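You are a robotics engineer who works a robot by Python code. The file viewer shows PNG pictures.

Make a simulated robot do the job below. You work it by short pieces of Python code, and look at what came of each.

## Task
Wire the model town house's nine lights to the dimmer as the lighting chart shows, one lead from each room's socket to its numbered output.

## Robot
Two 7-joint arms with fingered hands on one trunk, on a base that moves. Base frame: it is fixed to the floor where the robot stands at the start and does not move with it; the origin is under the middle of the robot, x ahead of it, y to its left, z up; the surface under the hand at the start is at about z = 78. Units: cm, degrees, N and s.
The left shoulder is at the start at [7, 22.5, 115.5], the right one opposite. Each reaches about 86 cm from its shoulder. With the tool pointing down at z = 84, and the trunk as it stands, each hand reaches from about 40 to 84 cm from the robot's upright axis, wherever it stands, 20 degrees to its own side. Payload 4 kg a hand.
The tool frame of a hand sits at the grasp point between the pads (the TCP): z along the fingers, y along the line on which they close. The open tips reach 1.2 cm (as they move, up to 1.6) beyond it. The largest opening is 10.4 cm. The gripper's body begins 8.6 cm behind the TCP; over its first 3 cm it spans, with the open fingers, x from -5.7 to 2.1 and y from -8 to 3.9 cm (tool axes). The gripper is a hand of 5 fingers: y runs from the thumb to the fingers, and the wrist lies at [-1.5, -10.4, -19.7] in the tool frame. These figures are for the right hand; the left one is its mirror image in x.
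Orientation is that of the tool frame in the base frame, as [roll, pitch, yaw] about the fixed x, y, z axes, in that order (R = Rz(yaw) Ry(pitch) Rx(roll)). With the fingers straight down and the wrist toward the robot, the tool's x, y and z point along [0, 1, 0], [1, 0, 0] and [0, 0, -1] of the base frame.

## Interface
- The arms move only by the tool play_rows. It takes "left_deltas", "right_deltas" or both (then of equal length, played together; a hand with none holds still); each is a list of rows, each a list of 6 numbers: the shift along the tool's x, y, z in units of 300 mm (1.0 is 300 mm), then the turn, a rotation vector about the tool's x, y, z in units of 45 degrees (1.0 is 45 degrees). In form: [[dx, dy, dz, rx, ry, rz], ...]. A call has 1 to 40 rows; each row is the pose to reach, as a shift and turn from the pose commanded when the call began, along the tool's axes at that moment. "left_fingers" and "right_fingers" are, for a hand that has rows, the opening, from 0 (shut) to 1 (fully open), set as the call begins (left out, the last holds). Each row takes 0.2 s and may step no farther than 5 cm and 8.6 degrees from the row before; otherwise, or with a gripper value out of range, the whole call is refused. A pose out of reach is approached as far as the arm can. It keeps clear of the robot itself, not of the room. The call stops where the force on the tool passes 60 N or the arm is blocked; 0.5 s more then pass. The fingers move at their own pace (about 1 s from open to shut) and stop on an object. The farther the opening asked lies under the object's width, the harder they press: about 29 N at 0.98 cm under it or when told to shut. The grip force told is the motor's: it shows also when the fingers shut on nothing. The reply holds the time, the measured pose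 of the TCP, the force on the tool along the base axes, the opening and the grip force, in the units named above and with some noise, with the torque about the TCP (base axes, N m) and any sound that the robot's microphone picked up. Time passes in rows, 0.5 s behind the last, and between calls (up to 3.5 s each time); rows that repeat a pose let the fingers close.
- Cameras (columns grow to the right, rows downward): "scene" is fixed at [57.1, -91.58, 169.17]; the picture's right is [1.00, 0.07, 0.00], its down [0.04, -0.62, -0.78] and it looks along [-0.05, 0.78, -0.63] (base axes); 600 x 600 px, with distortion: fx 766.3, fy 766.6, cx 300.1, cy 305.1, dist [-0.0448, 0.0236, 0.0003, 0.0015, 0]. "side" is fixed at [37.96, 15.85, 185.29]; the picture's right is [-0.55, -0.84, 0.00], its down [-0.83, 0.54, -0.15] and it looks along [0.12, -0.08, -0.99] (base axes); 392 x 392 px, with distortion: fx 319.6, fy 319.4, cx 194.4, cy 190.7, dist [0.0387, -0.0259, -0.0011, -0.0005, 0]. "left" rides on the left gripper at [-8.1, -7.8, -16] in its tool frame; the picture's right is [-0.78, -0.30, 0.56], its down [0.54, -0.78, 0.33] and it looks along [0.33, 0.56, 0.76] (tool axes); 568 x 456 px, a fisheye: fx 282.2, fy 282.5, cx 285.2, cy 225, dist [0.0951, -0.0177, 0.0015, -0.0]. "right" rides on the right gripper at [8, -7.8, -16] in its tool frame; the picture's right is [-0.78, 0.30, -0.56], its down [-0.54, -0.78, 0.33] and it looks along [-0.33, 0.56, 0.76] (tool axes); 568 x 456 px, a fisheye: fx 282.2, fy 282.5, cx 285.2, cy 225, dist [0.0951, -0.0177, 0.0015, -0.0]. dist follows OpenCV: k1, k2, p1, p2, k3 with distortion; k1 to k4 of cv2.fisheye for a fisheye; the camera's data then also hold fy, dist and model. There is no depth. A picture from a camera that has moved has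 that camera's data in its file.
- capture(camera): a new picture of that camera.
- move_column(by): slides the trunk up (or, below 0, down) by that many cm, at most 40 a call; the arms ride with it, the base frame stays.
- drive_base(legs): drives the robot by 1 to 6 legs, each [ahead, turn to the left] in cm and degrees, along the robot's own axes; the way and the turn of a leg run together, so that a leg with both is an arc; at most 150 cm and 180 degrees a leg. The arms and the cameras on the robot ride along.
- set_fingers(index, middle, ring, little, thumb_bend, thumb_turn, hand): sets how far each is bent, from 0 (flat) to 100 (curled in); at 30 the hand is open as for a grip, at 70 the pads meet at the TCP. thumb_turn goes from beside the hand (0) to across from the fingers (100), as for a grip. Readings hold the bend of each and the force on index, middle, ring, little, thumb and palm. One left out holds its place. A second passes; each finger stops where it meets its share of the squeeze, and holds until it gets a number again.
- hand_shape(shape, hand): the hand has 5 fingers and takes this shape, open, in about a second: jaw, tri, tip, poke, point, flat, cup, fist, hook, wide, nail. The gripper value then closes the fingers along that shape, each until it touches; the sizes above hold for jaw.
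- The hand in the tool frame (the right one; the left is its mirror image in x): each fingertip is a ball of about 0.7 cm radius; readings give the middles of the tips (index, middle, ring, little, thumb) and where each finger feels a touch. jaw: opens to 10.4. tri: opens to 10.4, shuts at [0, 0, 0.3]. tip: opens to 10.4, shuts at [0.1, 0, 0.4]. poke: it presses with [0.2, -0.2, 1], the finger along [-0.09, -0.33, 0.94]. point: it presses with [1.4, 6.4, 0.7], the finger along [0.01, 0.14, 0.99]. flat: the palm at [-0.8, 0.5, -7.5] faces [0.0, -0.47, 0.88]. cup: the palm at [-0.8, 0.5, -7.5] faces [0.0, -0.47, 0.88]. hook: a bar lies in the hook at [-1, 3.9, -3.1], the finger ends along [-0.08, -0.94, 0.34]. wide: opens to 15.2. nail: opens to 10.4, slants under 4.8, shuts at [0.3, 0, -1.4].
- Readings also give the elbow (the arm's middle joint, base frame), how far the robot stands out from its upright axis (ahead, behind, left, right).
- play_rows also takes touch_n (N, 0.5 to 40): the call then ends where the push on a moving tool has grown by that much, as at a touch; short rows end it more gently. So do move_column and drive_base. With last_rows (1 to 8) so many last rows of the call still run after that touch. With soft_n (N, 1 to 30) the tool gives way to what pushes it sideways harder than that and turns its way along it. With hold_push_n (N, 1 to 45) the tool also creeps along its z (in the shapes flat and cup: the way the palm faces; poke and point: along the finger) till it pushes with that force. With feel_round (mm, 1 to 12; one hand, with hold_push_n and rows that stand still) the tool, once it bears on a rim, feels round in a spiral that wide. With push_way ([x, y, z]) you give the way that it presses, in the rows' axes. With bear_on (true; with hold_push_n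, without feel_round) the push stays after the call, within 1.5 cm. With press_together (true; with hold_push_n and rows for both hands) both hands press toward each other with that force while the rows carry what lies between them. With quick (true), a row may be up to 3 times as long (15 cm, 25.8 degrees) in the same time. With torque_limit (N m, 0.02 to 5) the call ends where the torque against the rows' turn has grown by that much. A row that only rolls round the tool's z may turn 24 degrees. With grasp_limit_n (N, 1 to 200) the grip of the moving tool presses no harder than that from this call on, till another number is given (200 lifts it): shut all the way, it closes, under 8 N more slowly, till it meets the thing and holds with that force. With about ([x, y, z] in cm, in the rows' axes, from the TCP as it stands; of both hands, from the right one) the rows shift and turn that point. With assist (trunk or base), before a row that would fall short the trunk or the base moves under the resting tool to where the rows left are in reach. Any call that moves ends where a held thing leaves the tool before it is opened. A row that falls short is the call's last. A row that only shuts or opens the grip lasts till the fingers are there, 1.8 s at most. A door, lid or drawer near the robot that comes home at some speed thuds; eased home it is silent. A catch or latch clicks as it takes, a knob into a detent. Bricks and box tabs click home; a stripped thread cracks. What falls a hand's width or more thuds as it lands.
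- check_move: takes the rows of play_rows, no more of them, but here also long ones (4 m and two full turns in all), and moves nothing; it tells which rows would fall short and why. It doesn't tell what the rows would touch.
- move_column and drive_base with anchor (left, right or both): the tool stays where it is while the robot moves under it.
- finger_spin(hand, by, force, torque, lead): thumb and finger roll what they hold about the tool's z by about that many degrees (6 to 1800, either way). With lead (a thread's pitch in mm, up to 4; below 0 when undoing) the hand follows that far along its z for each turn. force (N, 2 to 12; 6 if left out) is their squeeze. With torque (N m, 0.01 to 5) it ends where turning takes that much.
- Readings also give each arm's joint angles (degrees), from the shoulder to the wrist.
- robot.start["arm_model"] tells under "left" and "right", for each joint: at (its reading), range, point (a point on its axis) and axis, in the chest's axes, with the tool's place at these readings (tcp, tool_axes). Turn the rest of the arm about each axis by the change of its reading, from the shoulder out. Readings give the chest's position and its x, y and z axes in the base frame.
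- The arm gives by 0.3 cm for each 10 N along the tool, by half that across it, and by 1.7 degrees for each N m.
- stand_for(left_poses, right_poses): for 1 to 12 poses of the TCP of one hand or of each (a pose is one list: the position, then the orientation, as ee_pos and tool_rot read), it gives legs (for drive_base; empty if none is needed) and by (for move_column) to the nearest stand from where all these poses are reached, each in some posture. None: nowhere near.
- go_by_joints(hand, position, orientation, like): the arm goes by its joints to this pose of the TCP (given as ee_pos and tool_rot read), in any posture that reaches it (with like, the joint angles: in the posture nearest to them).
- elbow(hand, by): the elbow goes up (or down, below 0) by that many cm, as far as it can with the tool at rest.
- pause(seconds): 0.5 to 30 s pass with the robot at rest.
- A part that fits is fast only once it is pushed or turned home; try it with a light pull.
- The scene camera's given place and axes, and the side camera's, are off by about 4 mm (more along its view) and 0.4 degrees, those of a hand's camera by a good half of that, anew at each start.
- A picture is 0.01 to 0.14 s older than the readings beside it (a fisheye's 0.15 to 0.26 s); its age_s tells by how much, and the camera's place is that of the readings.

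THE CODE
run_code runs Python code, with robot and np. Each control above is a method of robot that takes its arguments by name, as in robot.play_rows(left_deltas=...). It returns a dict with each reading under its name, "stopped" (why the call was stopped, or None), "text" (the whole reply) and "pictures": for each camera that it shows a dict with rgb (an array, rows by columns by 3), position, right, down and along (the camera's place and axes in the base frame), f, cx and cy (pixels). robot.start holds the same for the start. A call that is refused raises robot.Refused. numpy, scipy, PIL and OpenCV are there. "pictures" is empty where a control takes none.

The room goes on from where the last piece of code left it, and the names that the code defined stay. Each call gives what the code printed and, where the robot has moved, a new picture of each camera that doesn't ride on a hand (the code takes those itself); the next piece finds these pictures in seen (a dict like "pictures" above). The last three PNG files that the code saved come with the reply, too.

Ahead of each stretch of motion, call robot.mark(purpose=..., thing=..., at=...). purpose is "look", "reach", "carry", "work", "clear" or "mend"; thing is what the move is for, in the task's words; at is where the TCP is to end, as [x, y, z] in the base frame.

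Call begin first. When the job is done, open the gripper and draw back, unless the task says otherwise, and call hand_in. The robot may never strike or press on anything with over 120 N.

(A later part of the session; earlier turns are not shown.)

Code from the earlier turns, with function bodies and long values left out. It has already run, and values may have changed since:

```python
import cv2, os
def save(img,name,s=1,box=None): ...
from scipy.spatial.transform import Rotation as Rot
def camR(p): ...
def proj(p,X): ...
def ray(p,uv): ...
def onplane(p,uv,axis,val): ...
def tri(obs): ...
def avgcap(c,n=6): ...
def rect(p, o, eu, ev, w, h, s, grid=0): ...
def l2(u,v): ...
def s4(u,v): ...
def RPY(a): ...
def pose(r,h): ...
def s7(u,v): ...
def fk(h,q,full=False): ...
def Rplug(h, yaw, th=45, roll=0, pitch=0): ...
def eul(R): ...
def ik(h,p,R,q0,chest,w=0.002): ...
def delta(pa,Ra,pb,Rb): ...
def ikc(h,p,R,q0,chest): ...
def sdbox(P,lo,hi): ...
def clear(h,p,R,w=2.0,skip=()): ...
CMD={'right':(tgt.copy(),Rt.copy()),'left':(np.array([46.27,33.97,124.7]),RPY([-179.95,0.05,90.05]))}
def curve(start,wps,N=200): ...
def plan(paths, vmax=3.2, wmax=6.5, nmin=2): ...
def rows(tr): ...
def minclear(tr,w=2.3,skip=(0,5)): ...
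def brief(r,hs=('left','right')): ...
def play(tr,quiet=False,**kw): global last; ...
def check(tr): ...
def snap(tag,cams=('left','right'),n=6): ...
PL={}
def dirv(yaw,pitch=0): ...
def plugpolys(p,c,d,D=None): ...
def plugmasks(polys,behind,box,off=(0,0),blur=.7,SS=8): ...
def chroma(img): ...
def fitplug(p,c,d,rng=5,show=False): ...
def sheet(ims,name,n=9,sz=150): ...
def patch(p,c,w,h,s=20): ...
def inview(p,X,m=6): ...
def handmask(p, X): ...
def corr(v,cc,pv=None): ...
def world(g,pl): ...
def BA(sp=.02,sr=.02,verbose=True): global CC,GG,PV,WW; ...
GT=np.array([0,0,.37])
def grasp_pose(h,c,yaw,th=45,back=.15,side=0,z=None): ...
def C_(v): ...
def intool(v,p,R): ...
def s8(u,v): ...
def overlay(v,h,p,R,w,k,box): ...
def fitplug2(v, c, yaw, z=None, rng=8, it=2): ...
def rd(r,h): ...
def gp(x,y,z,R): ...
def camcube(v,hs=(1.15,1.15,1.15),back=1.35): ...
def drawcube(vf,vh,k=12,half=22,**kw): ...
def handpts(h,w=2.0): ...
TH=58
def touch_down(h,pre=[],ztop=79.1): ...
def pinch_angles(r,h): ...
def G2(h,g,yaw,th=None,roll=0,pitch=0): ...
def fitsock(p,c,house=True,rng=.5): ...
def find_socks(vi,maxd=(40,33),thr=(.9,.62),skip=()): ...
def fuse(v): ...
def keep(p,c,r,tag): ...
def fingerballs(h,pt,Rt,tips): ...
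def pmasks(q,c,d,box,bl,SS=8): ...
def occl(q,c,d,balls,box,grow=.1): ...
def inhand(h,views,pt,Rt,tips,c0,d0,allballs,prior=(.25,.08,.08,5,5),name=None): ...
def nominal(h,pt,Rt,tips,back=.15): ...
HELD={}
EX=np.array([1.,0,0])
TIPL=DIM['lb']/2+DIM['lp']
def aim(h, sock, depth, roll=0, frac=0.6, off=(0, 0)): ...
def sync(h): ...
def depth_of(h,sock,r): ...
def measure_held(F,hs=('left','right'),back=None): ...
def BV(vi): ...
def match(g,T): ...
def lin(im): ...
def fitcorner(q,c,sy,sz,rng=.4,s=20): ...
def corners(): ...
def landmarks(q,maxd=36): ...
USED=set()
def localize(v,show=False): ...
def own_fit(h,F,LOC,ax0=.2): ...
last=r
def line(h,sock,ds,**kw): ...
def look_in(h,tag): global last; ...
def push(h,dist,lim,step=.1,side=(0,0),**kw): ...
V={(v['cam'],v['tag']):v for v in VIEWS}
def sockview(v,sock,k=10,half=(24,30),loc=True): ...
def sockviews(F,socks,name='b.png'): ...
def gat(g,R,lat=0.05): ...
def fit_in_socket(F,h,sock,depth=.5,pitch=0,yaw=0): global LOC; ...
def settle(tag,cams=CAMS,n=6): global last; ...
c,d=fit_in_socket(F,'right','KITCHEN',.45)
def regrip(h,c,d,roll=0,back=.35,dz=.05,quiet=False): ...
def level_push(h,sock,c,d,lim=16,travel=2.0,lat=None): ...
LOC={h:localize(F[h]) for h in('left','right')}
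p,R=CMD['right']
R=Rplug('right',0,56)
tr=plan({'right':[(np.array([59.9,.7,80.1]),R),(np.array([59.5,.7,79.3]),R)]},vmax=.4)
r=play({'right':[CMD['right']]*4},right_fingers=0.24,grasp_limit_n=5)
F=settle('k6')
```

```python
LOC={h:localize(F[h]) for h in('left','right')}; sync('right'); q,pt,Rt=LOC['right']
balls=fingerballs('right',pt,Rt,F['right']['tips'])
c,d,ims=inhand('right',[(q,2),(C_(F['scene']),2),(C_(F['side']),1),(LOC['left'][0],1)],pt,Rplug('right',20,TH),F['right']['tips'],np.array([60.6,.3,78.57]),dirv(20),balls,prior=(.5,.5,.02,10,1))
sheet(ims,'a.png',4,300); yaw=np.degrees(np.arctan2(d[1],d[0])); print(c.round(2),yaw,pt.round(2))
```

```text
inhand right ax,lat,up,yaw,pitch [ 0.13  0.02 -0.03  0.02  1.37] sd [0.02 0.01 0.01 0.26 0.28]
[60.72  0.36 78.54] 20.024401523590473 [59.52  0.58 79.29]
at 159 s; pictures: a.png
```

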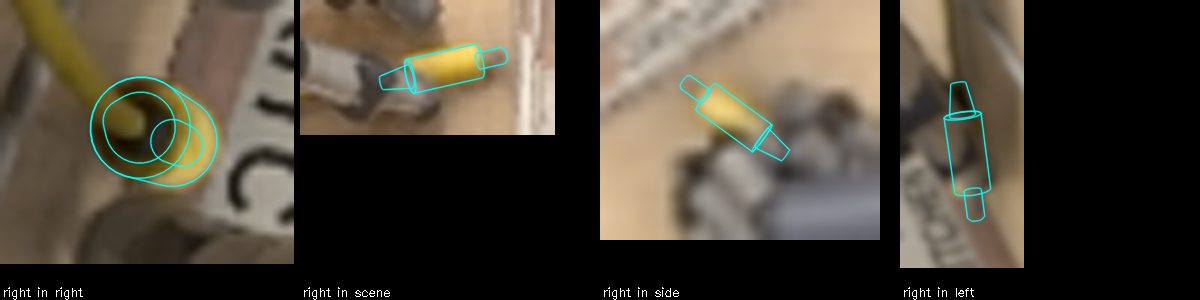

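```python
R=Rplug('right',18,TH); g=c-d*.35
robot.mark(purpose='reach',thing='the yellow lead, house end',at=list(gp(g[0],g[1],78.9,R)[0]))
tr=plan({'right':[gp(g[0],g[1],79.25,R)]},vmax=.5,wmax=5); print(minclear(tr,2.4),check(tr))
r=play(tr,quiet=True)
r=touch_down('right'); print([l for l in r['text'].split('\n') if 'row' in l])
r=play({'right':[CMD['right']]*6},right_fingers=0,grasp_limit_n=2); rd(r,'right'); print(pinch_angles(r,'right'))
F=settle('pd0',('right',))
p,R=CMD['right']
r=play({'right':[(p+[0,0,-z],R) for z in(.1,.2,.3,.35,.35,.35)]}); rd(r,'right'); print(pinch_angles(r,'right'))
F2=settle('pd1',('right',))
save(np.hstack([F['right']['rgb'][245:320,235:305],F2['right']['rgb'][245:320,235:305],V['right','front1b']['rgb'][245:320,235:305]]),'r.png',7)
```

```text
{'right': {'house': (2.65, 6, 4), 'table': (0.94, 1, 4)}} every row is in reach
right touch_down [60.08  0.26 79.1 ] F [-0.6, -0.5, -0.5] ff [0.0, 0.0, 0.0, 0.0, 0.1, 0.1] None
['a touch in row 6; it went on from row 7']
t 164.8 stopped: None
  right [60.06  0.28 79.14] err [-0.03  0.1   0.04] [0.2 0.  0.2] F [-0.6, 0.8, 0.9] T [-0.01, 0.01, -0.01] w 0.27 g 2.4 ff 3.5 3.2 tips [0.08, 0.99, 0.51] [-0.06, -1.25, 0.36] q [ 42  24 -79  67 -43  11  20]
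  > right joints allow a turn about the tool's z of: [80.0, -50.0]
['mean force: [-0.28, 0.1, 0.52]', 'bend: [65.0, 95.0, 97.0, 98.0, 67.0, 100.0]', 'finger forces: [3.5, 0.1, 0.0, 0.0, 3.2, 0.0]', 'touch: [[0.19, 0.57, 0.55], -, -, -, [0.15, -0.6, 0.41]]']
[15, 17]
t 166.7 stopped: None
  right [60.06  0.3  79.09] err [-0.03  0.12  0.34] [ 0.3 -0.1  0.1] F [-0.5, -0.4, 5.2] T [0.05, -0.04, 0.03] w 0.21 g 1.5 ff 6.2 4.0 tips [0.12, 0.9, 0.48] [0.01, -1.32, 0.3] q [ 42  24 -78  66 -43  12  20]
  > right joints allow a turn about the tool's z of: [80.0, -50.0]
['mean force: [-0.22, -0.39, 6.0]', 'bend: [65.0, 96.0, 97.0, 98.0, 67.0, 100.0]', 'finger forces: [6.2, 0.1, 0.0, 0.0, 4.0, 0.1]', 'touch: [[0.28, 0.82, 0.89], -, -, -, [0.13, -0.75, 0.34]]']
[52, 12]
at 167 s; pictures: scene, side, r.png
```

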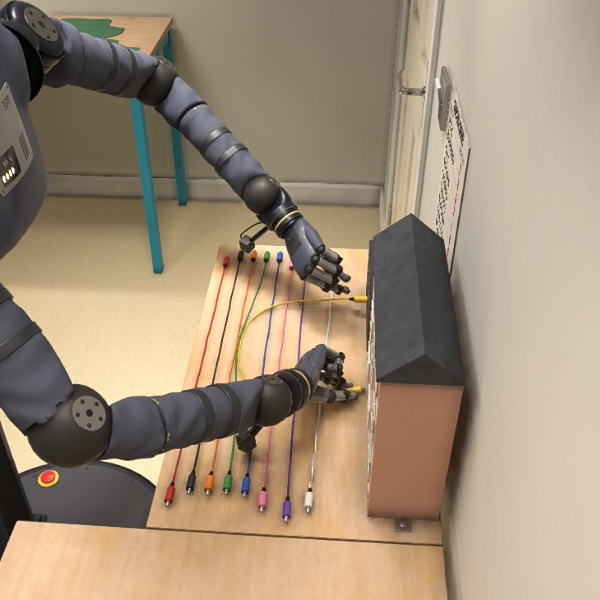

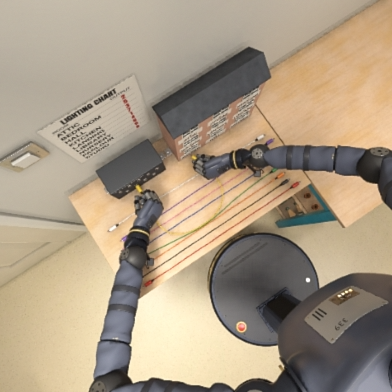

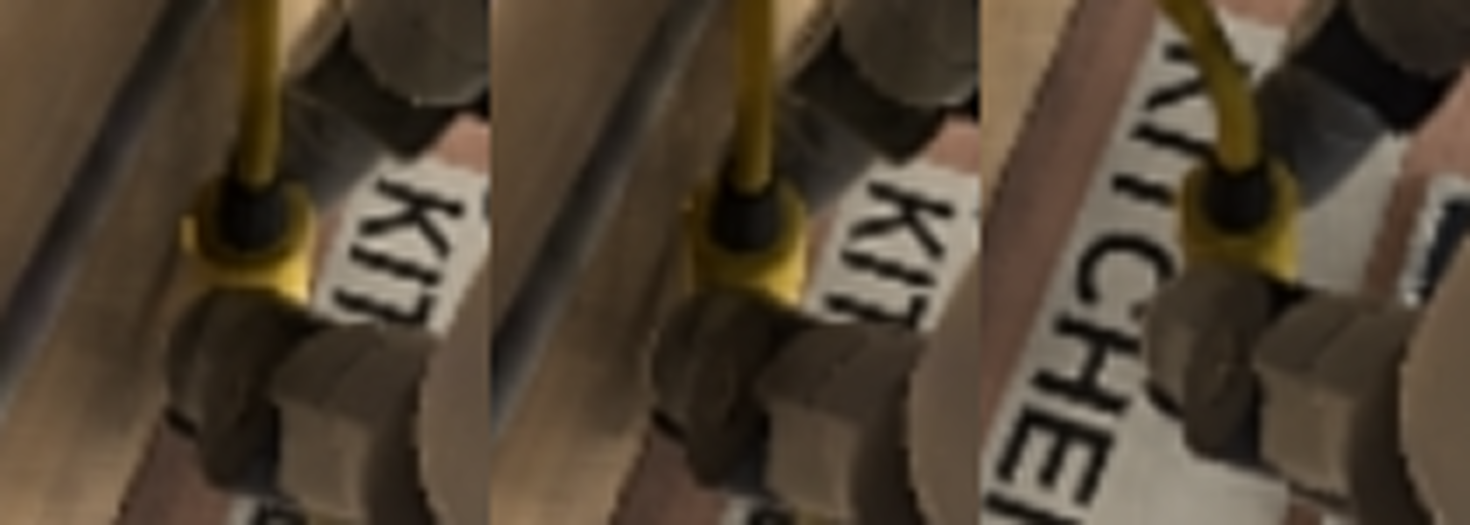

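```python
p,R=CMD['right']; sK=WW['KITCHEN']
robot.mark(purpose='carry',thing='the yellow lead, to the kitchen socket',at=list(G2('right',[59.6,sK[1],sK[2]+.25],0)[0]))
r=play({'right':[(p+[0,0,.2],R),(p+[0,0,.3],R)]},right_fingers=0,grasp_limit_n=5,quiet=True)
tr=plan({'right':[(p+[-.2,0,1.3],R),G2('right',[59.6,sK[1],sK[2]+.25],0)]},vmax=.8,wmax=4)
r=play(tr); rd(r,'right'); print(pinch_angles(r,'right'))
def measure(F,h,ax0=.3):
    Hm=measure_held(F,(h,),{h:ax0}); Ho,im=own_fit(h,F,LOC,ax0)
    HELD[h]=(Hm[h][0]*.4+Ho[0]*.6,Hm[h][1]*.4+Ho[1]*.6); sync(h)
def tipnow(h,sock):
    q,pt,Rt=LOC[h]; return (pt+Rt@(HELD[h][0]+HELD[h][1]*TIPL)-WW[sock]).round(2)
F=settle('k7'); LOC={h:localize(F[h],True) for h in('left','right')}; measure(F,'right',.35); print(tipnow('right','KITCHEN'))
```

```text
t 170.0 stopped: None
  right [59.08  0.9  81.73] err [-0.21  0.27 -0.05] [0.2 0.1 0.1] F [-0.1, -0.4, 0.0] T [0.01, 0.01, 0.0] w 0.19 g 5.3 ff 5.2 5.4 tips [0.12, 0.9, 0.48] [0.09, -1.23, 0.47] q [ 52  25 -97  81 -31 -23  28]
  > right joints allow a turn about the tool's z of: [110.0, -50.0]
['bend: [66.0, 99.0, 100.0, 100.0, 68.0, 100.0]', 'finger forces: [5.2, 0.0, 0.0, 0.0, 5.4, 0.1]', 'touch: [[0.12, 0.31, 0.59], -, -, -, [0.06, -0.72, 0.4]]']
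[6, -7]
  localize left [ 0.   -0.09  0.05  0.08 -0.05 -0.04] 11 pts, median err 0.22 max 1.2
  localize right [-0.07  0.02  0.05 -0.05 -0.01  0.06] 10 pts, median err 0.21 max 0.4
right tool [59.18  0.7  81.66] cmd [59.29  0.63 81.78] meas [59.05, 0.69, 81.72]
  inhand right ax,lat,up,yaw,pitch [ 0.1   0.05 -0.14  1.7  -0.01] sd [0.01 0.01 0.01 0.54 0.32]
  c [59.92  0.62 81.14] d [ 0.999  0.032 -0.001] tip [62.07  0.68 81.13]
  inhand right ax,lat,up,yaw,pitch [0.09 0.   0.   0.01 0.02] sd [0.02 0.04 0.04 0.3  0.3 ]
  inhand right ax,lat,up,yaw,pitch [ 0.01  0.   -0.14 -0.11  0.05] sd [0.01 0.01 0.01 0.41 0.34]
   right ax 0.44 c [59.92  0.57 81.13] d [ 1.     0.001 -0.001] tip [62.07  0.57 81.13]
[-0.94 -0.02 -0.2 ]
at 170 s; pictures: scene, side, a.png
```

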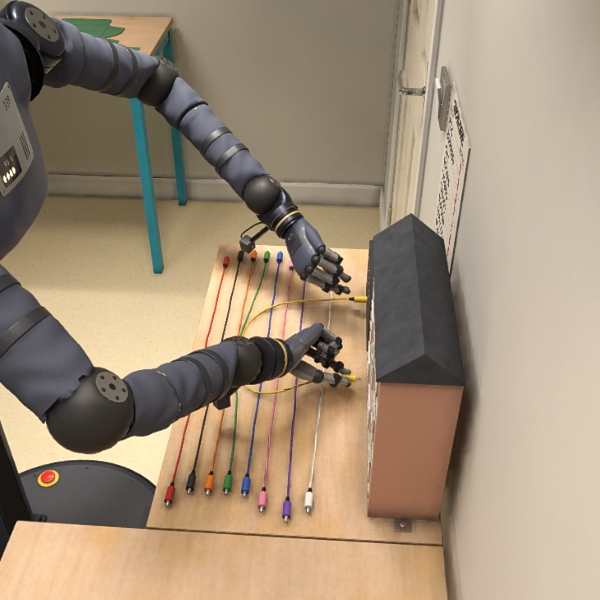

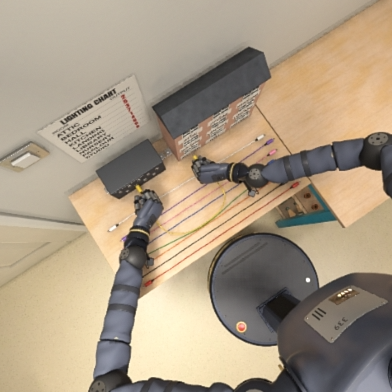

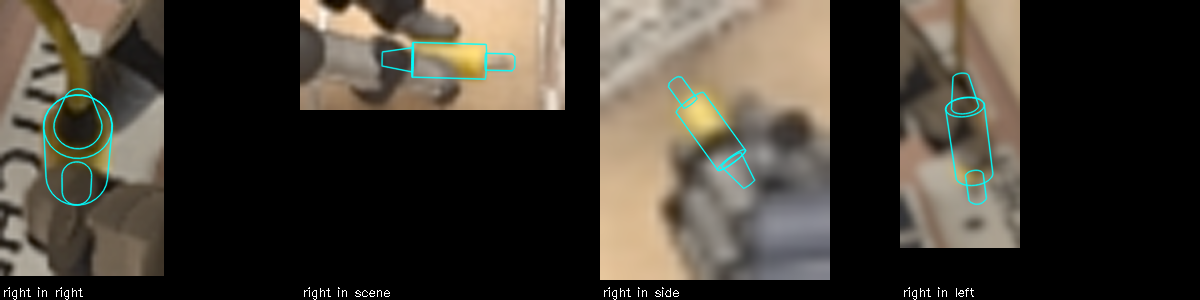

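```python
def fing(h,v): return {h+'_fingers':v}
def start_pin(h,sock,roll=0):
    t0=tipnow(h,sock); x0=pose(last,h)[0]; p0=CMD[h][0].copy()
    ds=[d for d in(-1.2,-.8,-.5,-.3) if d>t0[0]+.1]+[-.15,0,.1,.2,.3,.4,.5,.6,.7,.8]
    tr=line(h,sock,ds,roll=roll); r=play(tr,touch_n=3,quiet=True)
    import re; m=re.search(r'row (\d+)',r['stopped'] or ''); k=int(m.group(1))-1 if m else len(ds)-1
    pm=pose(r,h)[0]; dep=t0[0]+(pm-x0)[0]-((tr[h][0][0]-p0)[0]-(ds[0]-t0[0]))
    pa,Ra=aim(h,sock,dep,roll=roll); CMD[h]=(pa+[.04,0,0],Ra)
    print(h,'start_pin: row depth',ds[k],'depth by reading',round(dep,2),'F',r[h+'_wrist_force'],'ff',r[h+'_finger forces'][0],r[h+'_finger forces'][4],r['stopped'] and r['stopped'][30:75]); return ds[k],dep
def press(h,lim,grip,travel=1.0,step=.1,lat=None,dz=0):
    p,R=CMD[h]; k=(.2 if h=='left' else -.15) if lat is None else lat
    tr={h:[(p,R)]*2+[(p+np.array([1,k,dz])*step*i,R) for i in range(1,int(round(travel/step))+1)]}
    x0=pose(last,h)[0]; r=play(tr,touch_n=lim,grasp_limit_n=grip,quiet=True,**fing(h,0.0))
    if r['stopped'] and 'force' in r['stopped']: CMD[h]=(CMD[h][0]-np.array([r[h+'_wrist_force'][0]*.04,0,0]),R)
    print(h,'press: moved',(pose(r,h)[0]-x0).round(2),'F',r[h+'_wrist_force'],'g',r[h+'_gripper_force'],'ff',r[h+'_finger forces'][0],r[h+'_finger forces'][4],'ang',pinch_angles(r,h),'tips',r[h+'_fingertips'][0],r[h+'_fingertips'][4],[l[:70] for l in r['text'].split('\n') if l.startswith(('heard','stopped'))]); return r
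robot.mark(purpose='work',thing='the yellow lead, into the kitchen socket',at=list(aim('right','KITCHEN',.95)[0]))
dr,dep=start_pin('right','KITCHEN')
if dr>=.5: r=press('right',5.5,10,.9)
F=settle('k8'); rd(last,'right'); c,d=fit_in_socket(F,'right','KITCHEN',.45); sockviews(F,['KITCHEN']); print(tipnow('right','KITCHEN'))
```

```text
right start_pin: row depth 0.7 depth by reading 0.41 F [-1.2, 0.3, 0.8] ff 6.0 5.7 : the force on the tool changed by as much as
right press: moved [ 0.24 -0.19 -0.02] F [-2.5, -0.3, -0.5] g 10.0 ff 10.5 10.1 ang [-12, 31] tips [0.26, 0.86, 0.52] [-0.05, -1.23, 0.2] ['stopped in row 10 (right hand): the force on the tool changed by as mu']
['mean force: [-1.7, 0.14, 0.03]', 'bend: [67.0, 100.0, 100.0, 100.0, 68.0, 100.0]', 'finger forces: [10.3, 0.1, 0.1, 0.0, 10.5, 0.0]', 'touch: [[0.12, 0.42, 0.45], -, -, -, [0.13, -0.73, 0.4]]']
  inhand right ax,lat,up,yaw,pitch [ 0.05  0.12  0.    4.96 -2.22] sd [0.01 0.01 0.01 0.48 0.27]
  centre [61.36  0.76 81.33] dir [ 0.996  0.086 -0.039] depth 0.49 axis at face - socket [ 0.    0.27 -0.06]
[0.56 0.02 0.08]
at 176 s; pictures: scene, side, a.png, b.png
```

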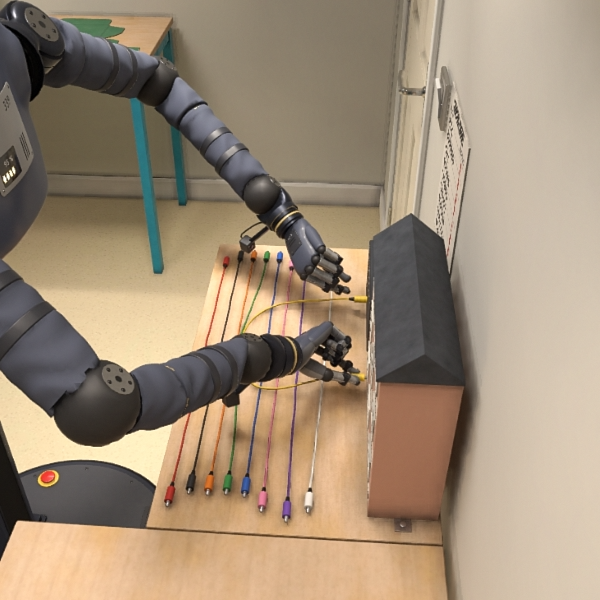

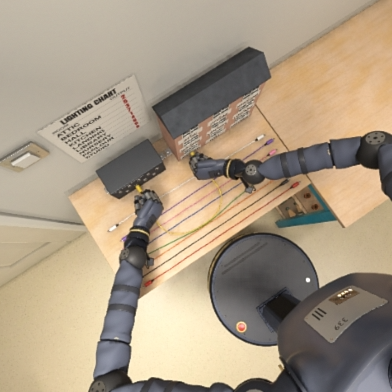

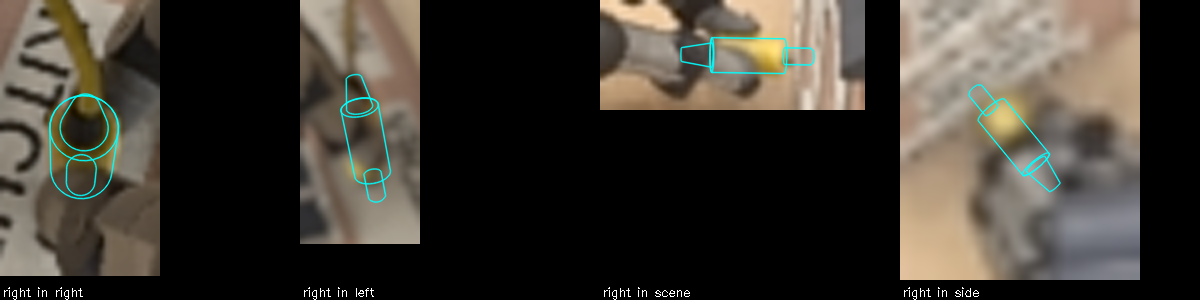

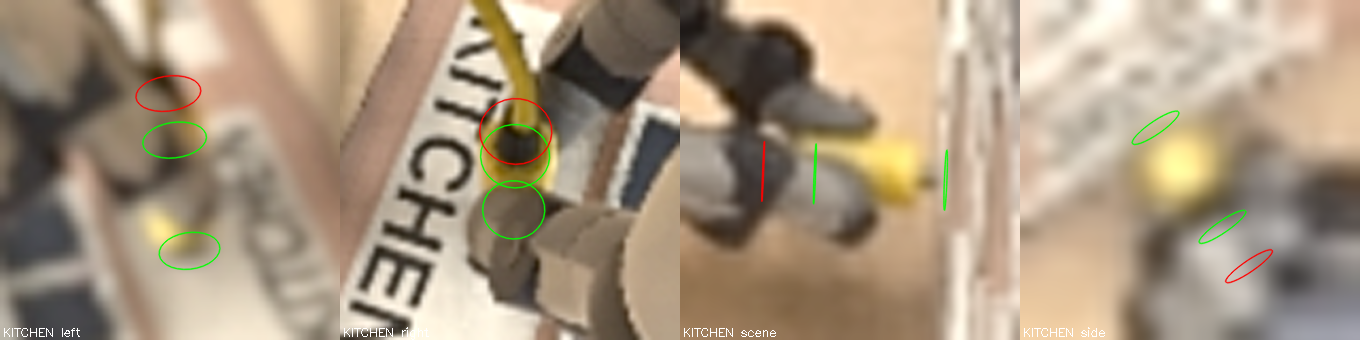

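```python
def recentre(h,sock,roll=0,depth=.5,back=.35,up=.16,opening=.14):
    R=Rplug(h,0,TH,roll); upv=Rplug(h,0,0,roll)[:,2]*-1
    g=WW[sock]+[depth-TIPL-back,0,0]+upv*up; tgt=gat(g,R,-.08); p,R0=CMD[h]
    mid=((p+tgt[0])/2,R)
    r=play({h:[(p,R0),mid,tgt,tgt]},quiet=True,**fing(h,opening)); return r
def close(h,grip,n=4):
    r=play({h:[CMD[h]]*n},grasp_limit_n=grip,quiet=True,**fing(h,0.0))
    print(h,'close: g',r[h+'_gripper_force'],'ff',r[h+'_finger forces'][0],r[h+'_finger forces'][4],'ang',pinch_angles(r,h),'tips',r[h+'_fingertips'][0],r[h+'_fingertips'][4],'F',r[h+'_mean force'],r['stopped']); return r
p,R=LOC['right'][1],LOC['right'][2]; CMD['right']=(p+[.07,-.02,0],Rot.from_matrix([R,CMD['right'][1]]).mean().as_matrix())
recentre('right','KITCHEN')
F=settle('k9'); c,d=fit_in_socket(F,'right','KITCHEN',.48); sockviews(F,['KITCHEN']); print(LOC['right'][1].round(2),CMD['right'][0].round(2),last['right_fingertips'])
```

```text
inhand right ax,lat,up,yaw,pitch [ 0.    0.1   0.06  4.02 -1.16] sd [0.02 0.01 0.   0.41 0.17]
  centre [61.34  0.74 81.39] dir [ 0.997  0.07  -0.02 ] depth 0.48 axis at face - socket [0.   0.22 0.02]
[60.64  0.64 81.64] [60.7   0.71 81.69] [[0.04, 1.55, 0.42], [-0.94, -0.45, -4.88], [-2.49, -0.65, -5.67], [-3.57, -0.84, -6.17], [0.03, -1.6, 0.38]]
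at 179 s; pictures: scene, side, a.png, b.png
```

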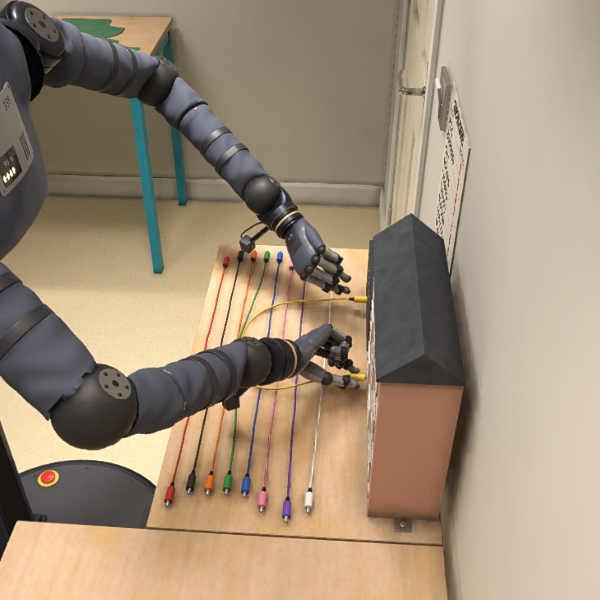

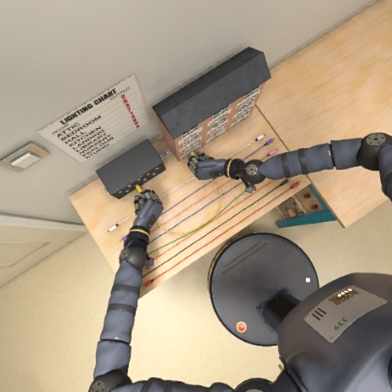

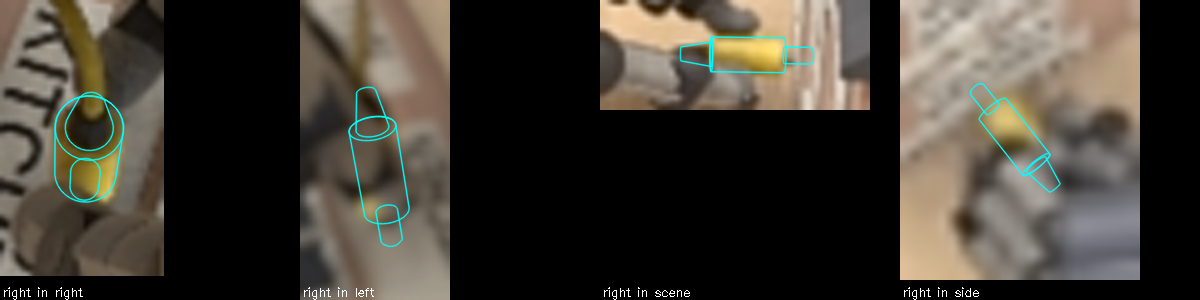

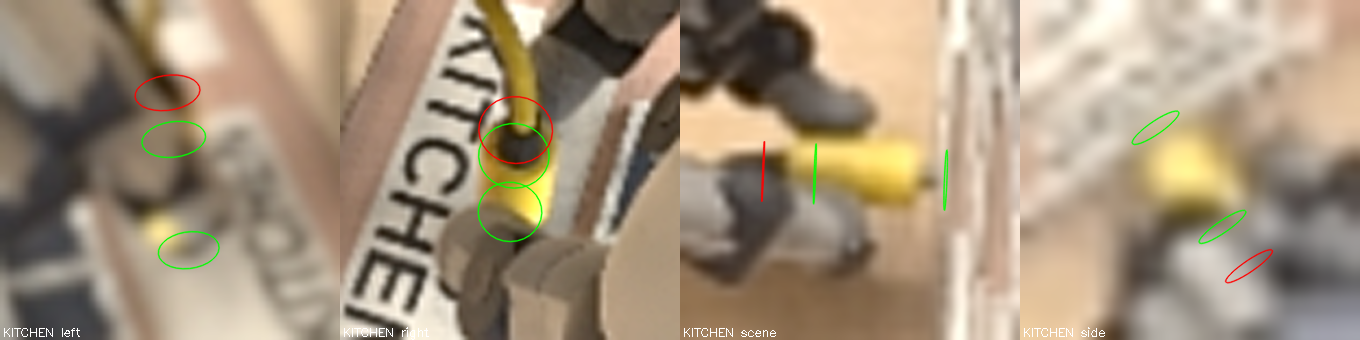

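```python
CMD['right']=(LOC['right'][1].copy(),CMD['right'][1]); p,R=CMD['right']
play({'right':[(p+[0,.03,.08],R)]},quiet=True)
r=close('right',15)
if r['right_finger forces'][0]>12:
    r=press('right',15,22,1.6,.125)
F=settle('k10'); rd(last,'right'); sockviews(F,['KITCHEN'])
```

```text
right close: g 14.7 ff 14.1 13.6 ang [-7, 26] tips [0.17, 0.95, 0.46] [-0.05, -1.22, 0.18] F [0.24, 0.17, -0.16] None
right press: moved [ 0.65  0.1  -0.09] F [-2.7, 0.3, 0.8] g 21.7 ff 21.2 20.9 ang [8, 10] tips [0.17, 0.91, 0.42] [0.03, -1.11, 0.18] ['heard: snap', 'stopped in row 15 (right hand): the force on the tool changed by as mu']
['mean force: [-3.76, 0.23, 0.73]', 'bend: [68.0, 100.0, 100.0, 100.0, 66.0, 100.0]', 'finger forces: [21.3, 0.0, 0.0, 0.0, 20.0, 0.0]', 'touch: [[0.19, 0.48, 0.43], -, -, -, [0.15, -0.63, 0.28]]']
at 185 s; pictures: scene, side, b.png
```

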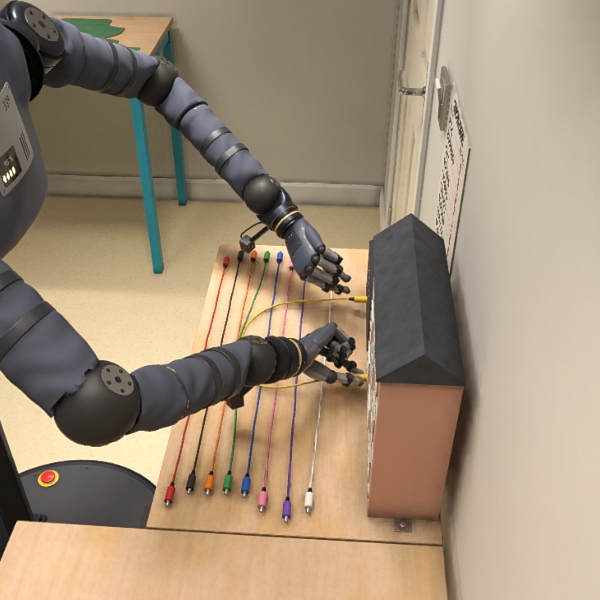

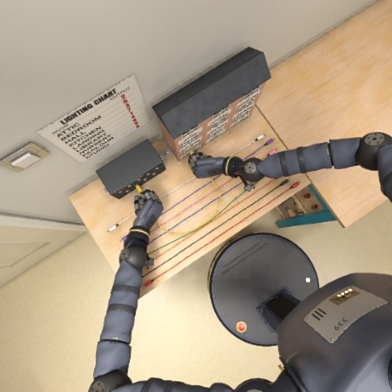

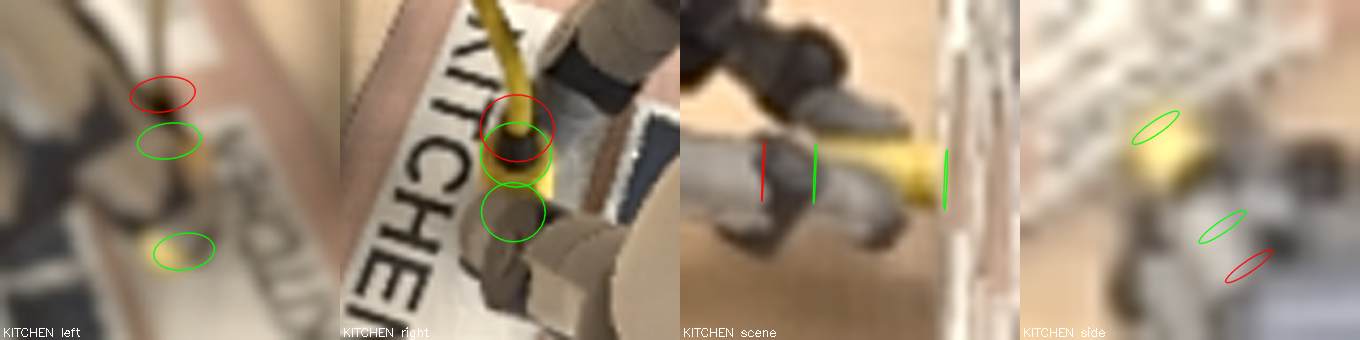

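```python
def tug(h):
    p,R=CMD[h]; fx=last[h+'_mean force'][0] if h+'_mean force' in last else last[h+'_wrist_force'][0]
    dx=(2.5-fx)/(16 if h=='left' else 19); k=.2 if h=='left' else -.15
    r=play({h:[(p-np.array([1,k,0])*dx*s,R) for s in(.35,.7,1,1)]},quiet=True)
    print(h,'tug: mean force',r[h+'_mean force']); return r
USED.add('KITCHEN'); tug('right')
def table_plug(F,col,h,c0=None,rng=5,cams=('scene','side')):
    c0=np.array(WW[col,h] if c0 is None else c0,float); c0[2]=78.57; yaw=PL[col,h][1]; out=[]
    for cam in cams:
        f=fitplug2(F[cam],c0,yaw,rng=rng)
        if f: out.append((cam,)+f); print('  ',col,h,cam,f[0].round(2),round(f[1],1),round(f[2],2))
    return out
F=snap('w0',('scene','side'),10); ims=[]
for h,c0 in(('left',[55.9,36.1,0]),('right',[54.4,-22.3,0])):
    for o in table_plug(F,'white',h,c0,3): ims.append((o[4],h+o[0]))
sheet(ims,'a.png',6,200)
def topview(F,name='top.png'):
    save(np.vstack([rect(C_(F[c]),[66,44,78.5],[0,-1,0],[-1,0,0],72,35,14) for c in('side','scene')]),name)
topview(F)
```

```text
Traceback (most recent call last):
  File "code72", line 7, in <module>
    USED.add('KITCHEN'); tug('right')
                         ~~~^^^^^^^^^
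  File "code72", line 6, in tug
    print(h,'tug: mean force',r[h+'_mean force']); return r
                              ~^^^^^^^^^^^^^^^^^
KeyError: 'right_mean force'
at 186 s; pictures: scene, side
```

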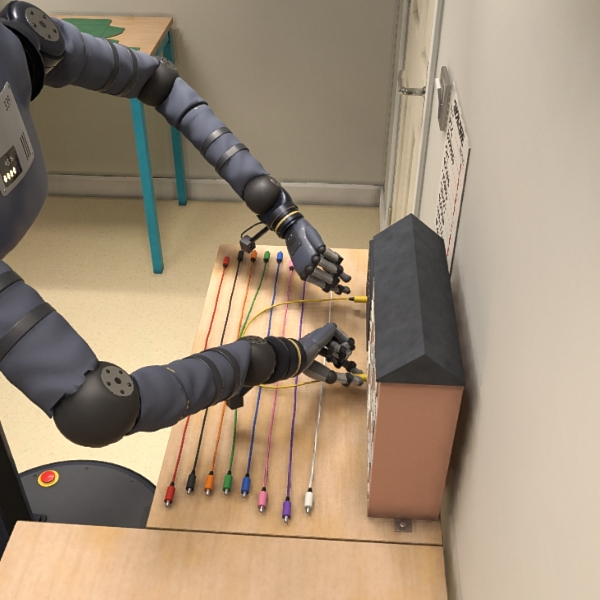

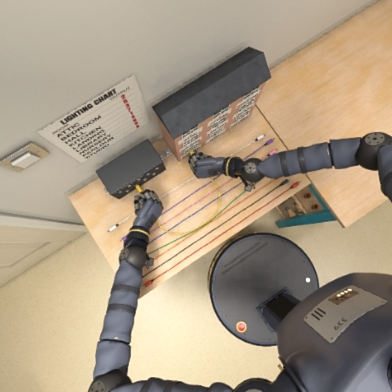

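```python
brief(last,['right'])
def mf(r,h): return r.get(h+'_mean force',r[h+'_wrist_force'])
def tug(h):
    p,R=CMD[h]; fx=mf(last,h)[0]
    dx=(2.5-fx)/(16 if h=='left' else 19); k=.2 if h=='left' else -.15
    r=play({h:[(p-np.array([1,k,0])*dx*s,R) for s in(.35,.7,1,1,1)]},quiet=True)
    print(h,'tug: force',mf(r,h)); return r
def table_plug(F,col,h,c0=None,rng=5,cams=('scene','side')):
    c0=np.array(WW[col,h] if c0 is None else c0,float); c0[2]=78.57; yaw=PL[col,h][1]; out=[]
    for cam in cams:
        f=fitplug2(F[cam],c0,yaw,rng=rng)
        if f: out.append((cam,)+f); print('  ',col,h,cam,f[0].round(2),round(f[1],1),round(f[2],2))
    return out
F=snap('w0',('scene','side'),10); ims=[]
for h,c0 in(('left',[55.9,36.1,0]),('right',[54.4,-22.3,0])):
    for o in table_plug(F,'white',h,c0,3): ims.append((o[4],h+o[0]))
sheet(ims,'a.png',6,200)
def topview(F,name='top.png'):
    save(np.vstack([rect(C_(F[c]),[66,44,78.5],[0,-1,0],[-1,0,0],72,35,14) for c in('side','scene')]),name)
topview(F)
```

```text
t 185.8 stopped: None
  right [61.15  0.61 81.72] err [ 0.07 -0.24  0.06] [0.2 0.1 0.1] F [0.6, 2.9, -0.6] T [0.02, 0.03, 0.04] w 0.64 g 22.1 ff 21.4 17.8 tips [0.17, 0.91, 0.42] [0.03, -1.11, 0.18] q [ 52  23 -95  77 -30 -20  27]
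  > right joints allow a turn about the tool's z of: [30.0, -50.0]
   white left scene [56.3  35.18 78.57] 108.1 0.59
   white left side [55.97 36.06 78.57] 92.1 0.12
   white right scene [ 54.63 -22.45  78.57] -91.9 0.17
   white right side [ 54.67 -22.51  78.57] -91.9 0.12
at 186 s; pictures: a.png, top.png
```

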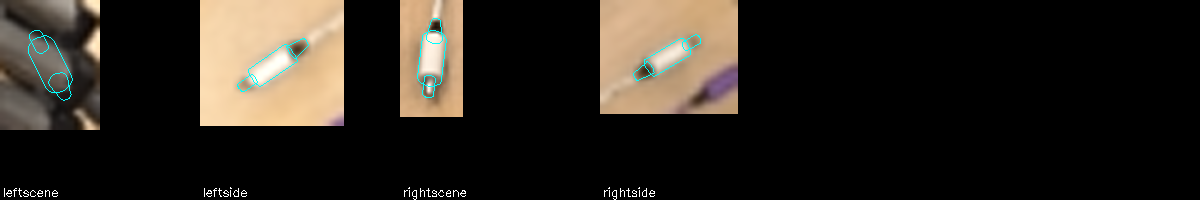

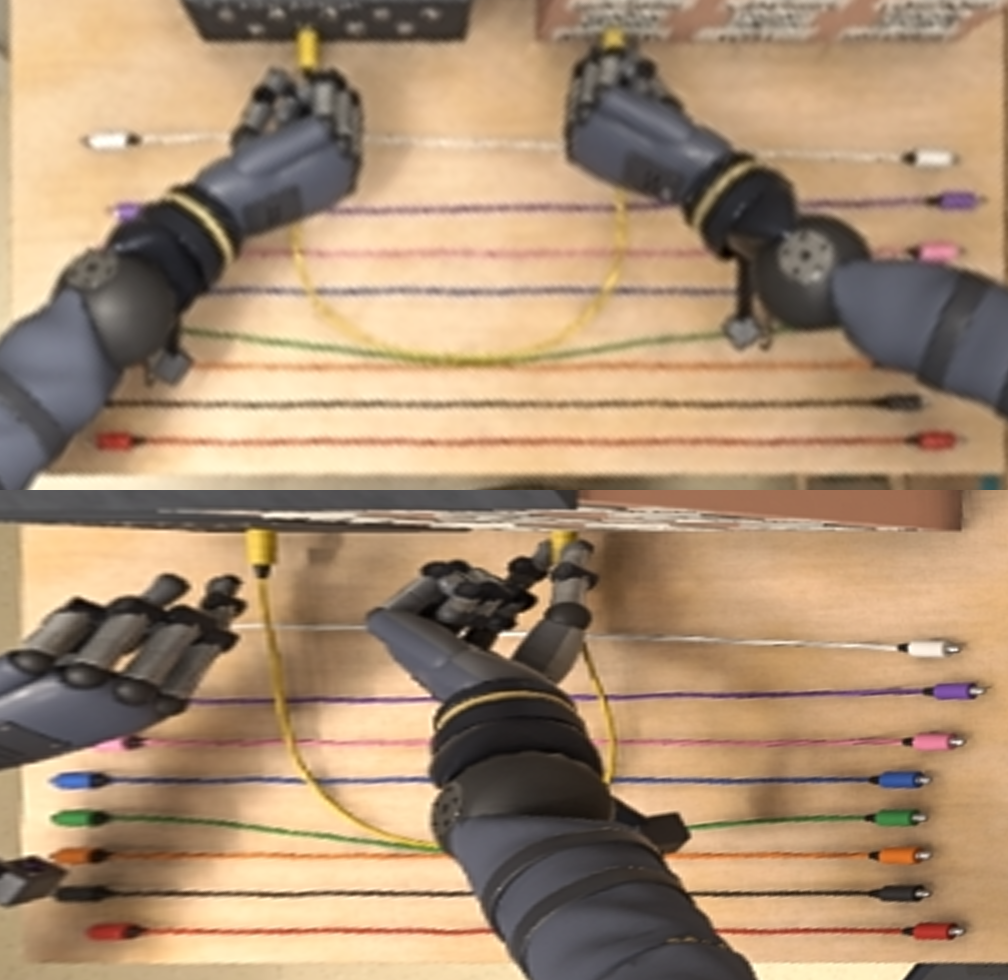

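```python
def gpose(h,c,yaw,z,back=.35,side=0):
    R=Rplug(h,yaw,TH); g=np.array([c[0],c[1],0.])-dirv(yaw)*back; p=g-R@(GT+[0,-.08-side,0]); p[2]=z; return p,R
def leave(h,up=3.5,back=2.0):
    p,R=CMD[h]; return [(p+[-.3,0,1.2],R),(p+[-back,0,up],R)]
def to_plugs(col,cs,release,zt=86,opening=.19,side=(0,0),go=True):
    W={}
    for h,sg,sd in(('left',1,side[0]),('right',-1,side[1])):
        c,yaw=cs[h]; p,R=CMD[h]; g=gpose(h,c,yaw,79.35,side=sd)
        w=leave(h) if h in release else [(p+[-.1,0,.2],R),(p+[-.5,sg*.3,.6],R)]
        p1=w[-1][0]; zm=max(zt,(p1[2]+84)/2+1)
        mid=np.array([min((p1[0]+g[0][0])/2,55.5),p1[1]*.42+g[0][1]*.58,zm])
        w+=[(mid,Rplug(h,sg*55,TH-3)),(g[0]+[0,0,3.0],g[1]),g]; W[h]=w
    tr=plan(W,vmax=2.4,wmax=6.5)
    for h in tr: tr[h]=[CMD[h]]+tr[h]+[tr[h][-1]]
    mc=minclear(tr,2.0); c=check(tr); print(len(tr['left']),mc,c)
    if 'every row' not in c or not go: return None
    robot.mark(purpose='reach',thing=f'the {col} lead',at=list(tr['right'][-1][0]))
    return play(tr,left_fingers=opening,right_fingers=opening)
def pinch_both(hs=('left','right')):
    for h in hs:
        r=touch_down(h)
    r=play({h:[CMD[h]]*5 for h in hs},grasp_limit_n=5,quiet=True,**{h+'_fingers':0.0 for h in hs})
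    for h in hs: print(h,'pinch',r[h+'_ee_pos'],'g',r[h+'_gripper_force'],'ff',r[h+'_finger forces'][0],r[h+'_finger forces'][4],'ang',pinch_angles(r,h),'tips',r[h+'_fingertips'][0],r[h+'_fingertips'][4],'F',mf(r,h),r['stopped'])
    return r
def pinchviews(F,name='g.png'):
    ims=[(cv2.resize((255*(F[h]['rgb'][215:345,x:x+130]/255.)**.75).astype(np.uint8),(340,340),interpolation=cv2.INTER_CUBIC),h) for h,x in(('left',225),('right',212))]
    for h in('left','right'):
        for cam in(('side',) if h=='left' else ('scene',)):
            q=C_(F[cam]); c=pose(last,h)[0]; uv=proj(q,c).astype(int); m=int(q['f']/np.linalg.norm(c-q['position'])*4.5)
            ims.append((cv2.resize(q['rgb'][uv[1]-m:uv[1]+m,uv[0]-m:uv[0]+m],(340,340),interpolation=cv2.INTER_CUBIC),h+' '+cam))
    sheet(ims,name,4,340)
CMD['right']=(CMD['right'][0]+[.03,-.25,.05],CMD['right'][1])
cs={'left':(np.array([55.97,36.06]),90),'right':(np.array([54.65,-22.48]),-92)}
r=to_plugs('white',cs,['right'])
F=settle('w1'); pinchviews(F)
```

```text
25 {'left': {'dimmer': (2.9, 17, 21), 'table': (1.04, 1, 23)}, 'right': {'house': (2.21, 1, 0), 'table': (1.04, 1, 23)}} every row is in reach
t 191.6 stopped: None
  left [55.97 35.62 79.28] err [-0.08  0.22 -0.07] [0.1 0.3 0.1] F [-0.3, 0.1, -0.1] T [-0.03, 0.04, -0.02] w 2.0 g 0.0 ff 0.0 0.0 tips [-0.08, 1.56, 0.45] [-0.06, -1.85, 0.33] q [ 15  15 -27  76 -46 -69  18]
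  right [ 54.77 -21.94  79.33] err [ 0.02 -0.12 -0.02] [0.1 0.1 0.1] F [-0.6, 0.4, 0.5] T [0.0, -0.01, 0.0] w 1.99 g 0.0 ff 0.0 0.0 tips [0.0, 1.76, 0.36] [0.04, -1.75, 0.29] q [ 40  15 -79  69 -15 -97  46]
  > left joints allow a turn about the tool's z of: [120.0, -70.0]
  > right joints allow a turn about the tool's z of: [50.0, -120.0]
at 192 s; pictures: scene, side, g.png
```

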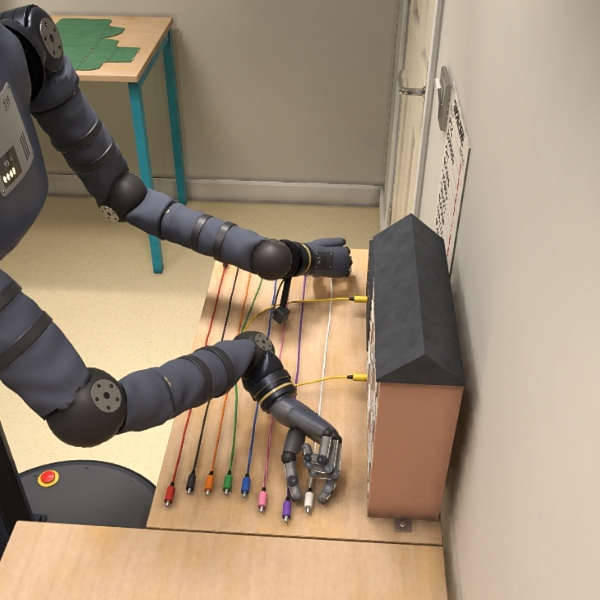

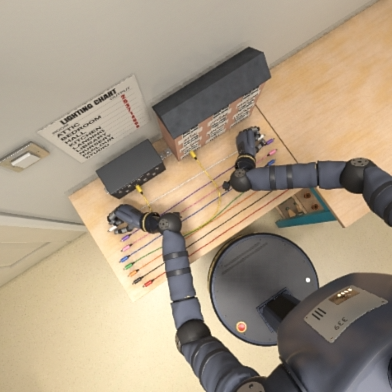

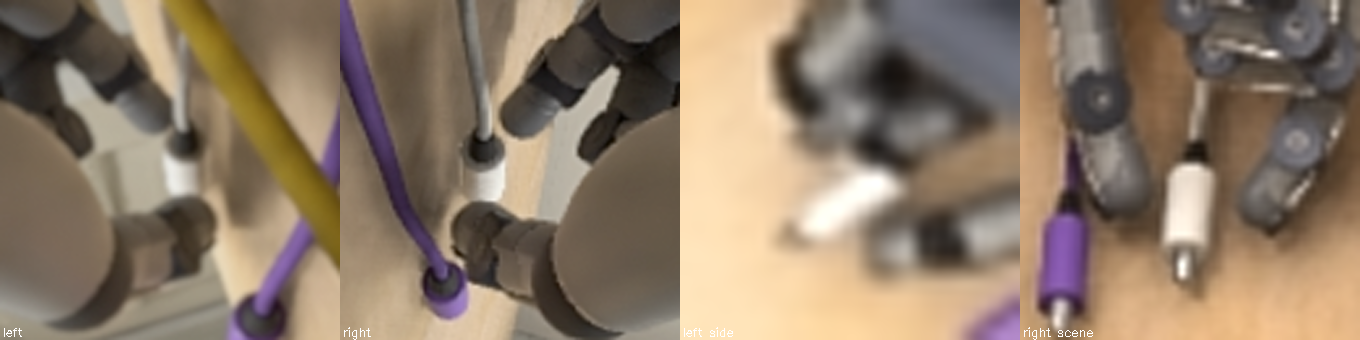

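```python
for h in CMD: CMD[h]=((CMD[h][0]+pose(last,h)[0])/2,CMD[h][1])
CMD['left']=(CMD['left'][0]+[0,0,0],CMD['left'][1])
r=pinch_both()
def carry(col,sockL,sockR,ext=(41,95),rolls=(0,0),go=True,dist=3.3,zarc=None):
    gl=CMD['left'][0]+CMD['left'][1]@GT; gr=CMD['right'][0]+CMD['right'][1]@GT
    def yaw_of(h):
        d=CMD[h][1]@np.array([(-1 if h=='right' else 1)*np.cos(np.radians(TH)),0,np.sin(np.radians(TH))]); return np.degrees(np.arctan2(d[1],d[0]))
    yl,yr=yaw_of('left'),yaw_of('right'); W={}
    for h,g,y0,sg,s,ro in(('left',gl,yl,1,sockL,rolls[0]),('right',gr,yr,-1,sockR,rolls[1])):
        e=WW[s]+[-dist,0,.33]; xe=min(ext[0],g[0]); ze=ext[1]
        zt=max(ze+2,e[2]+2) if zarc is None else max(zarc,e[2]+1)
        W[h]=[G2(h,g+[0,-sg*.1,1.8],y0),G2(h,[g[0]*.8+xe*.2,g[1]-sg*.6,84.5],y0),G2(h,[xe,g[1]-sg*1.6,ze],sg*80),
              G2(h,[xe*.6+e[0]*.4-1,g[1]*.45+e[1]*.55,zt],sg*42,roll=ro*.3),G2(h,[e[0]-3.5,e[1]+sg*.5,e[2]*.6+zt*.4],sg*5,roll=ro*.9),G2(h,e,0,roll=ro)]
    tr=plan(W,vmax=2.9,wmax=6.5); n=len(tr['left'])
    if n>39: tr=plan(W,vmax=2.9*n/37,wmax=7)
    for h in tr: tr[h].append(tr[h][-1])
    c=check(tr); print(len(tr['left']),minclear(tr,.7),c)
    sp=[np.linalg.norm(a[0]+a[1]@GT-b[0]-b[1]@GT) for a,b in zip(tr['left'],tr['right'])]; print('span0',round(np.linalg.norm(gl-gr),2),'max',round(max(sp),2))
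    if 'every row' not in c or not go: return None
    robot.mark(purpose='carry',thing=f'the {col} lead, to output {sockL} and the {sockR.lower()} socket',at=list(tr['left'][-1][0]))
    r=play(tr); print(pinch_angles(r,'left'),pinch_angles(r,'right')); return r
def measure_both(tag,sl,sr,ax=(.35,.35)):
    global LOC,F
    F=settle(tag,n=8); LOC={h:localize(F[h],True) for h in('left','right')}; ims=[]
    for h,s,a in(('left',sl,ax[0]),('right',sr,ax[1])):
        if s is None: continue
        HELD[h],im=own_fit(h,F,LOC,a); ims+=im; print('   ',h,'tool',LOC[h][1].round(2),'cmd',CMD[h][0].round(2),'meas',last[h+'_ee_pos'],'tip-socket',tipnow(h,s)); sync(h)
    sheet(ims,'a.png',4,300)
if min(r[h+'_finger forces'][i] for h in CMD for i in(0,4))>3.5:
    r=carry('white',6,'NURSERY')
    if r and r['stopped'] is None: measure_both('w2',6,'NURSERY')
```

```text
left touch_down [56.08 35.32 78.89] F [0.4, 0.2, 0.4] ff [1.0, 0.0, 0.0, 0.0, 0.0, 0.0] stopped in row 7 (left hand): the force on the tool changed 
right touch_down [ 54.79 -22.16  79.06] F [-1.0, -0.1, 0.0] ff [0.1, 0.1, 0.0, 0.1, 0.6, 0.0] None
left pinch [56.26, 35.24, 79.1] g 5.2 ff 6.7 4.6 ang [28, 4] tips [-0.11, 0.96, 0.52] [0.0, -1.22, 0.34] F [0.48, -0.32, 1.88] None
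right pinch [54.81, -22.16, 79.08] g 4.4 ff 5.7 5.5 ang [5, 16] tips [0.06, 1.09, 0.44] [0.01, -1.12, 0.31] F [0.04, 0.07, 0.49] None
29 {'left': {'dimmer': (2.92, 17, 0), 'table': (1.76, 1, 0)}, 'right': {'house': (3.91, 17, 0), 'table': (1.94, 1, 0)}} every row is in reach
span0 58.05 max 57.94
t 200.0 stopped: stopped in row 9 (right hand): the held thing left the tool; the commanded pose is now the measured one
  left [48.21 34.49 89.25] err [0. 0. 0.] [0. 0. 0.] F [1.0, -0.3, -0.8] T [0.08, 0.01, 0.02] w 0.58 g 3.4 ff 2.5 2.6 tips [-0.19, 1.09, 0.52] [0.0, -1.22, 0.34] q [  2  20 -24 111 -42 -83   3]
  right [ 47.53 -21.31  88.87] err [0. 0. 0.] [0. 0. 0.] F [0.2, -0.9, -0.3] T [-0.05, 0.03, -0.02] w 0.03 g 4.8 ff 0.0 0.0 tips [0.16, 0.67, 0.4] [0.03, -0.72, 0.4] q [  33   24  -72  103  -24 -115   32]
  > left joints allow a turn about the tool's z of: [210.0, -120.0]
  > right joints allow a turn about the tool's z of: [70.0, -190.0]
  > stopped in row 9 (right hand): the held thing left the tool; the commanded pose is now the measured one
[-1, 6] None
at 200 s; pictures: scene, side
```

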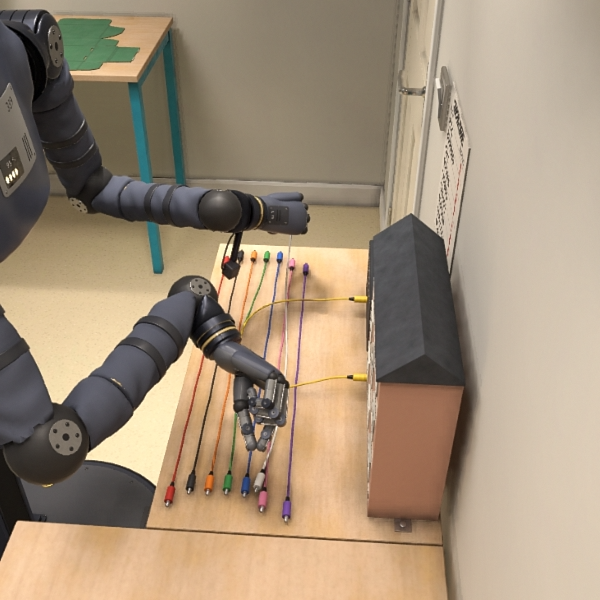

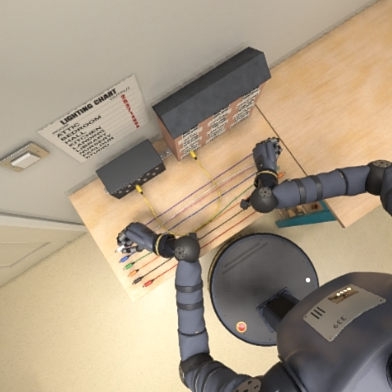

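```python
F=settle('w3',n=8); brief(last); rd(last,'left')
pinchviews(F); topview(F); save(F['left']['rgb'],'l.png',1.5)
```

```text
t 200.6 stopped: None
  left [47.93 34.35 89.35] err [-0.28 -0.14  0.1 ] [ 0.1 -0.2 -0.2] F [0.1, 0.3, -0.8] T [-0.02, -0.01, -0.03] w 0.58 g 2.7 ff 2.6 2.6 tips [-0.19, 1.09, 0.52] [0.0, -1.22, 0.34] q [  2  20 -24 110 -42 -83   3]
  right [ 47.33 -21.12  89.07] err [-0.2   0.19  0.2 ] [ 0.1 -0.4  0.1] F [0.1, 0.2, -0.1] T [0.01, 0.0, 0.0] w 0.03 g 5.0 ff 0.0 0.0 tips [0.07, 0.51, 0.42] [-0.03, -0.66, 0.33] q [  33   24  -72  103  -24 -115   32]
['mean force: [-0.26, 0.2, 0.2]', 'bend: [66.0, 97.0, 99.0, 100.0, 67.0, 100.0]', 'finger forces: [2.6, 0.1, 0.1, 0.1, 2.6, 0.0]', 'touch: [[-0.06, 0.49, 0.55], -, -, -, [-0.11, -0.56, 0.33]]']
at 201 s; pictures: scene, side, g.png, top.png, l.png
```

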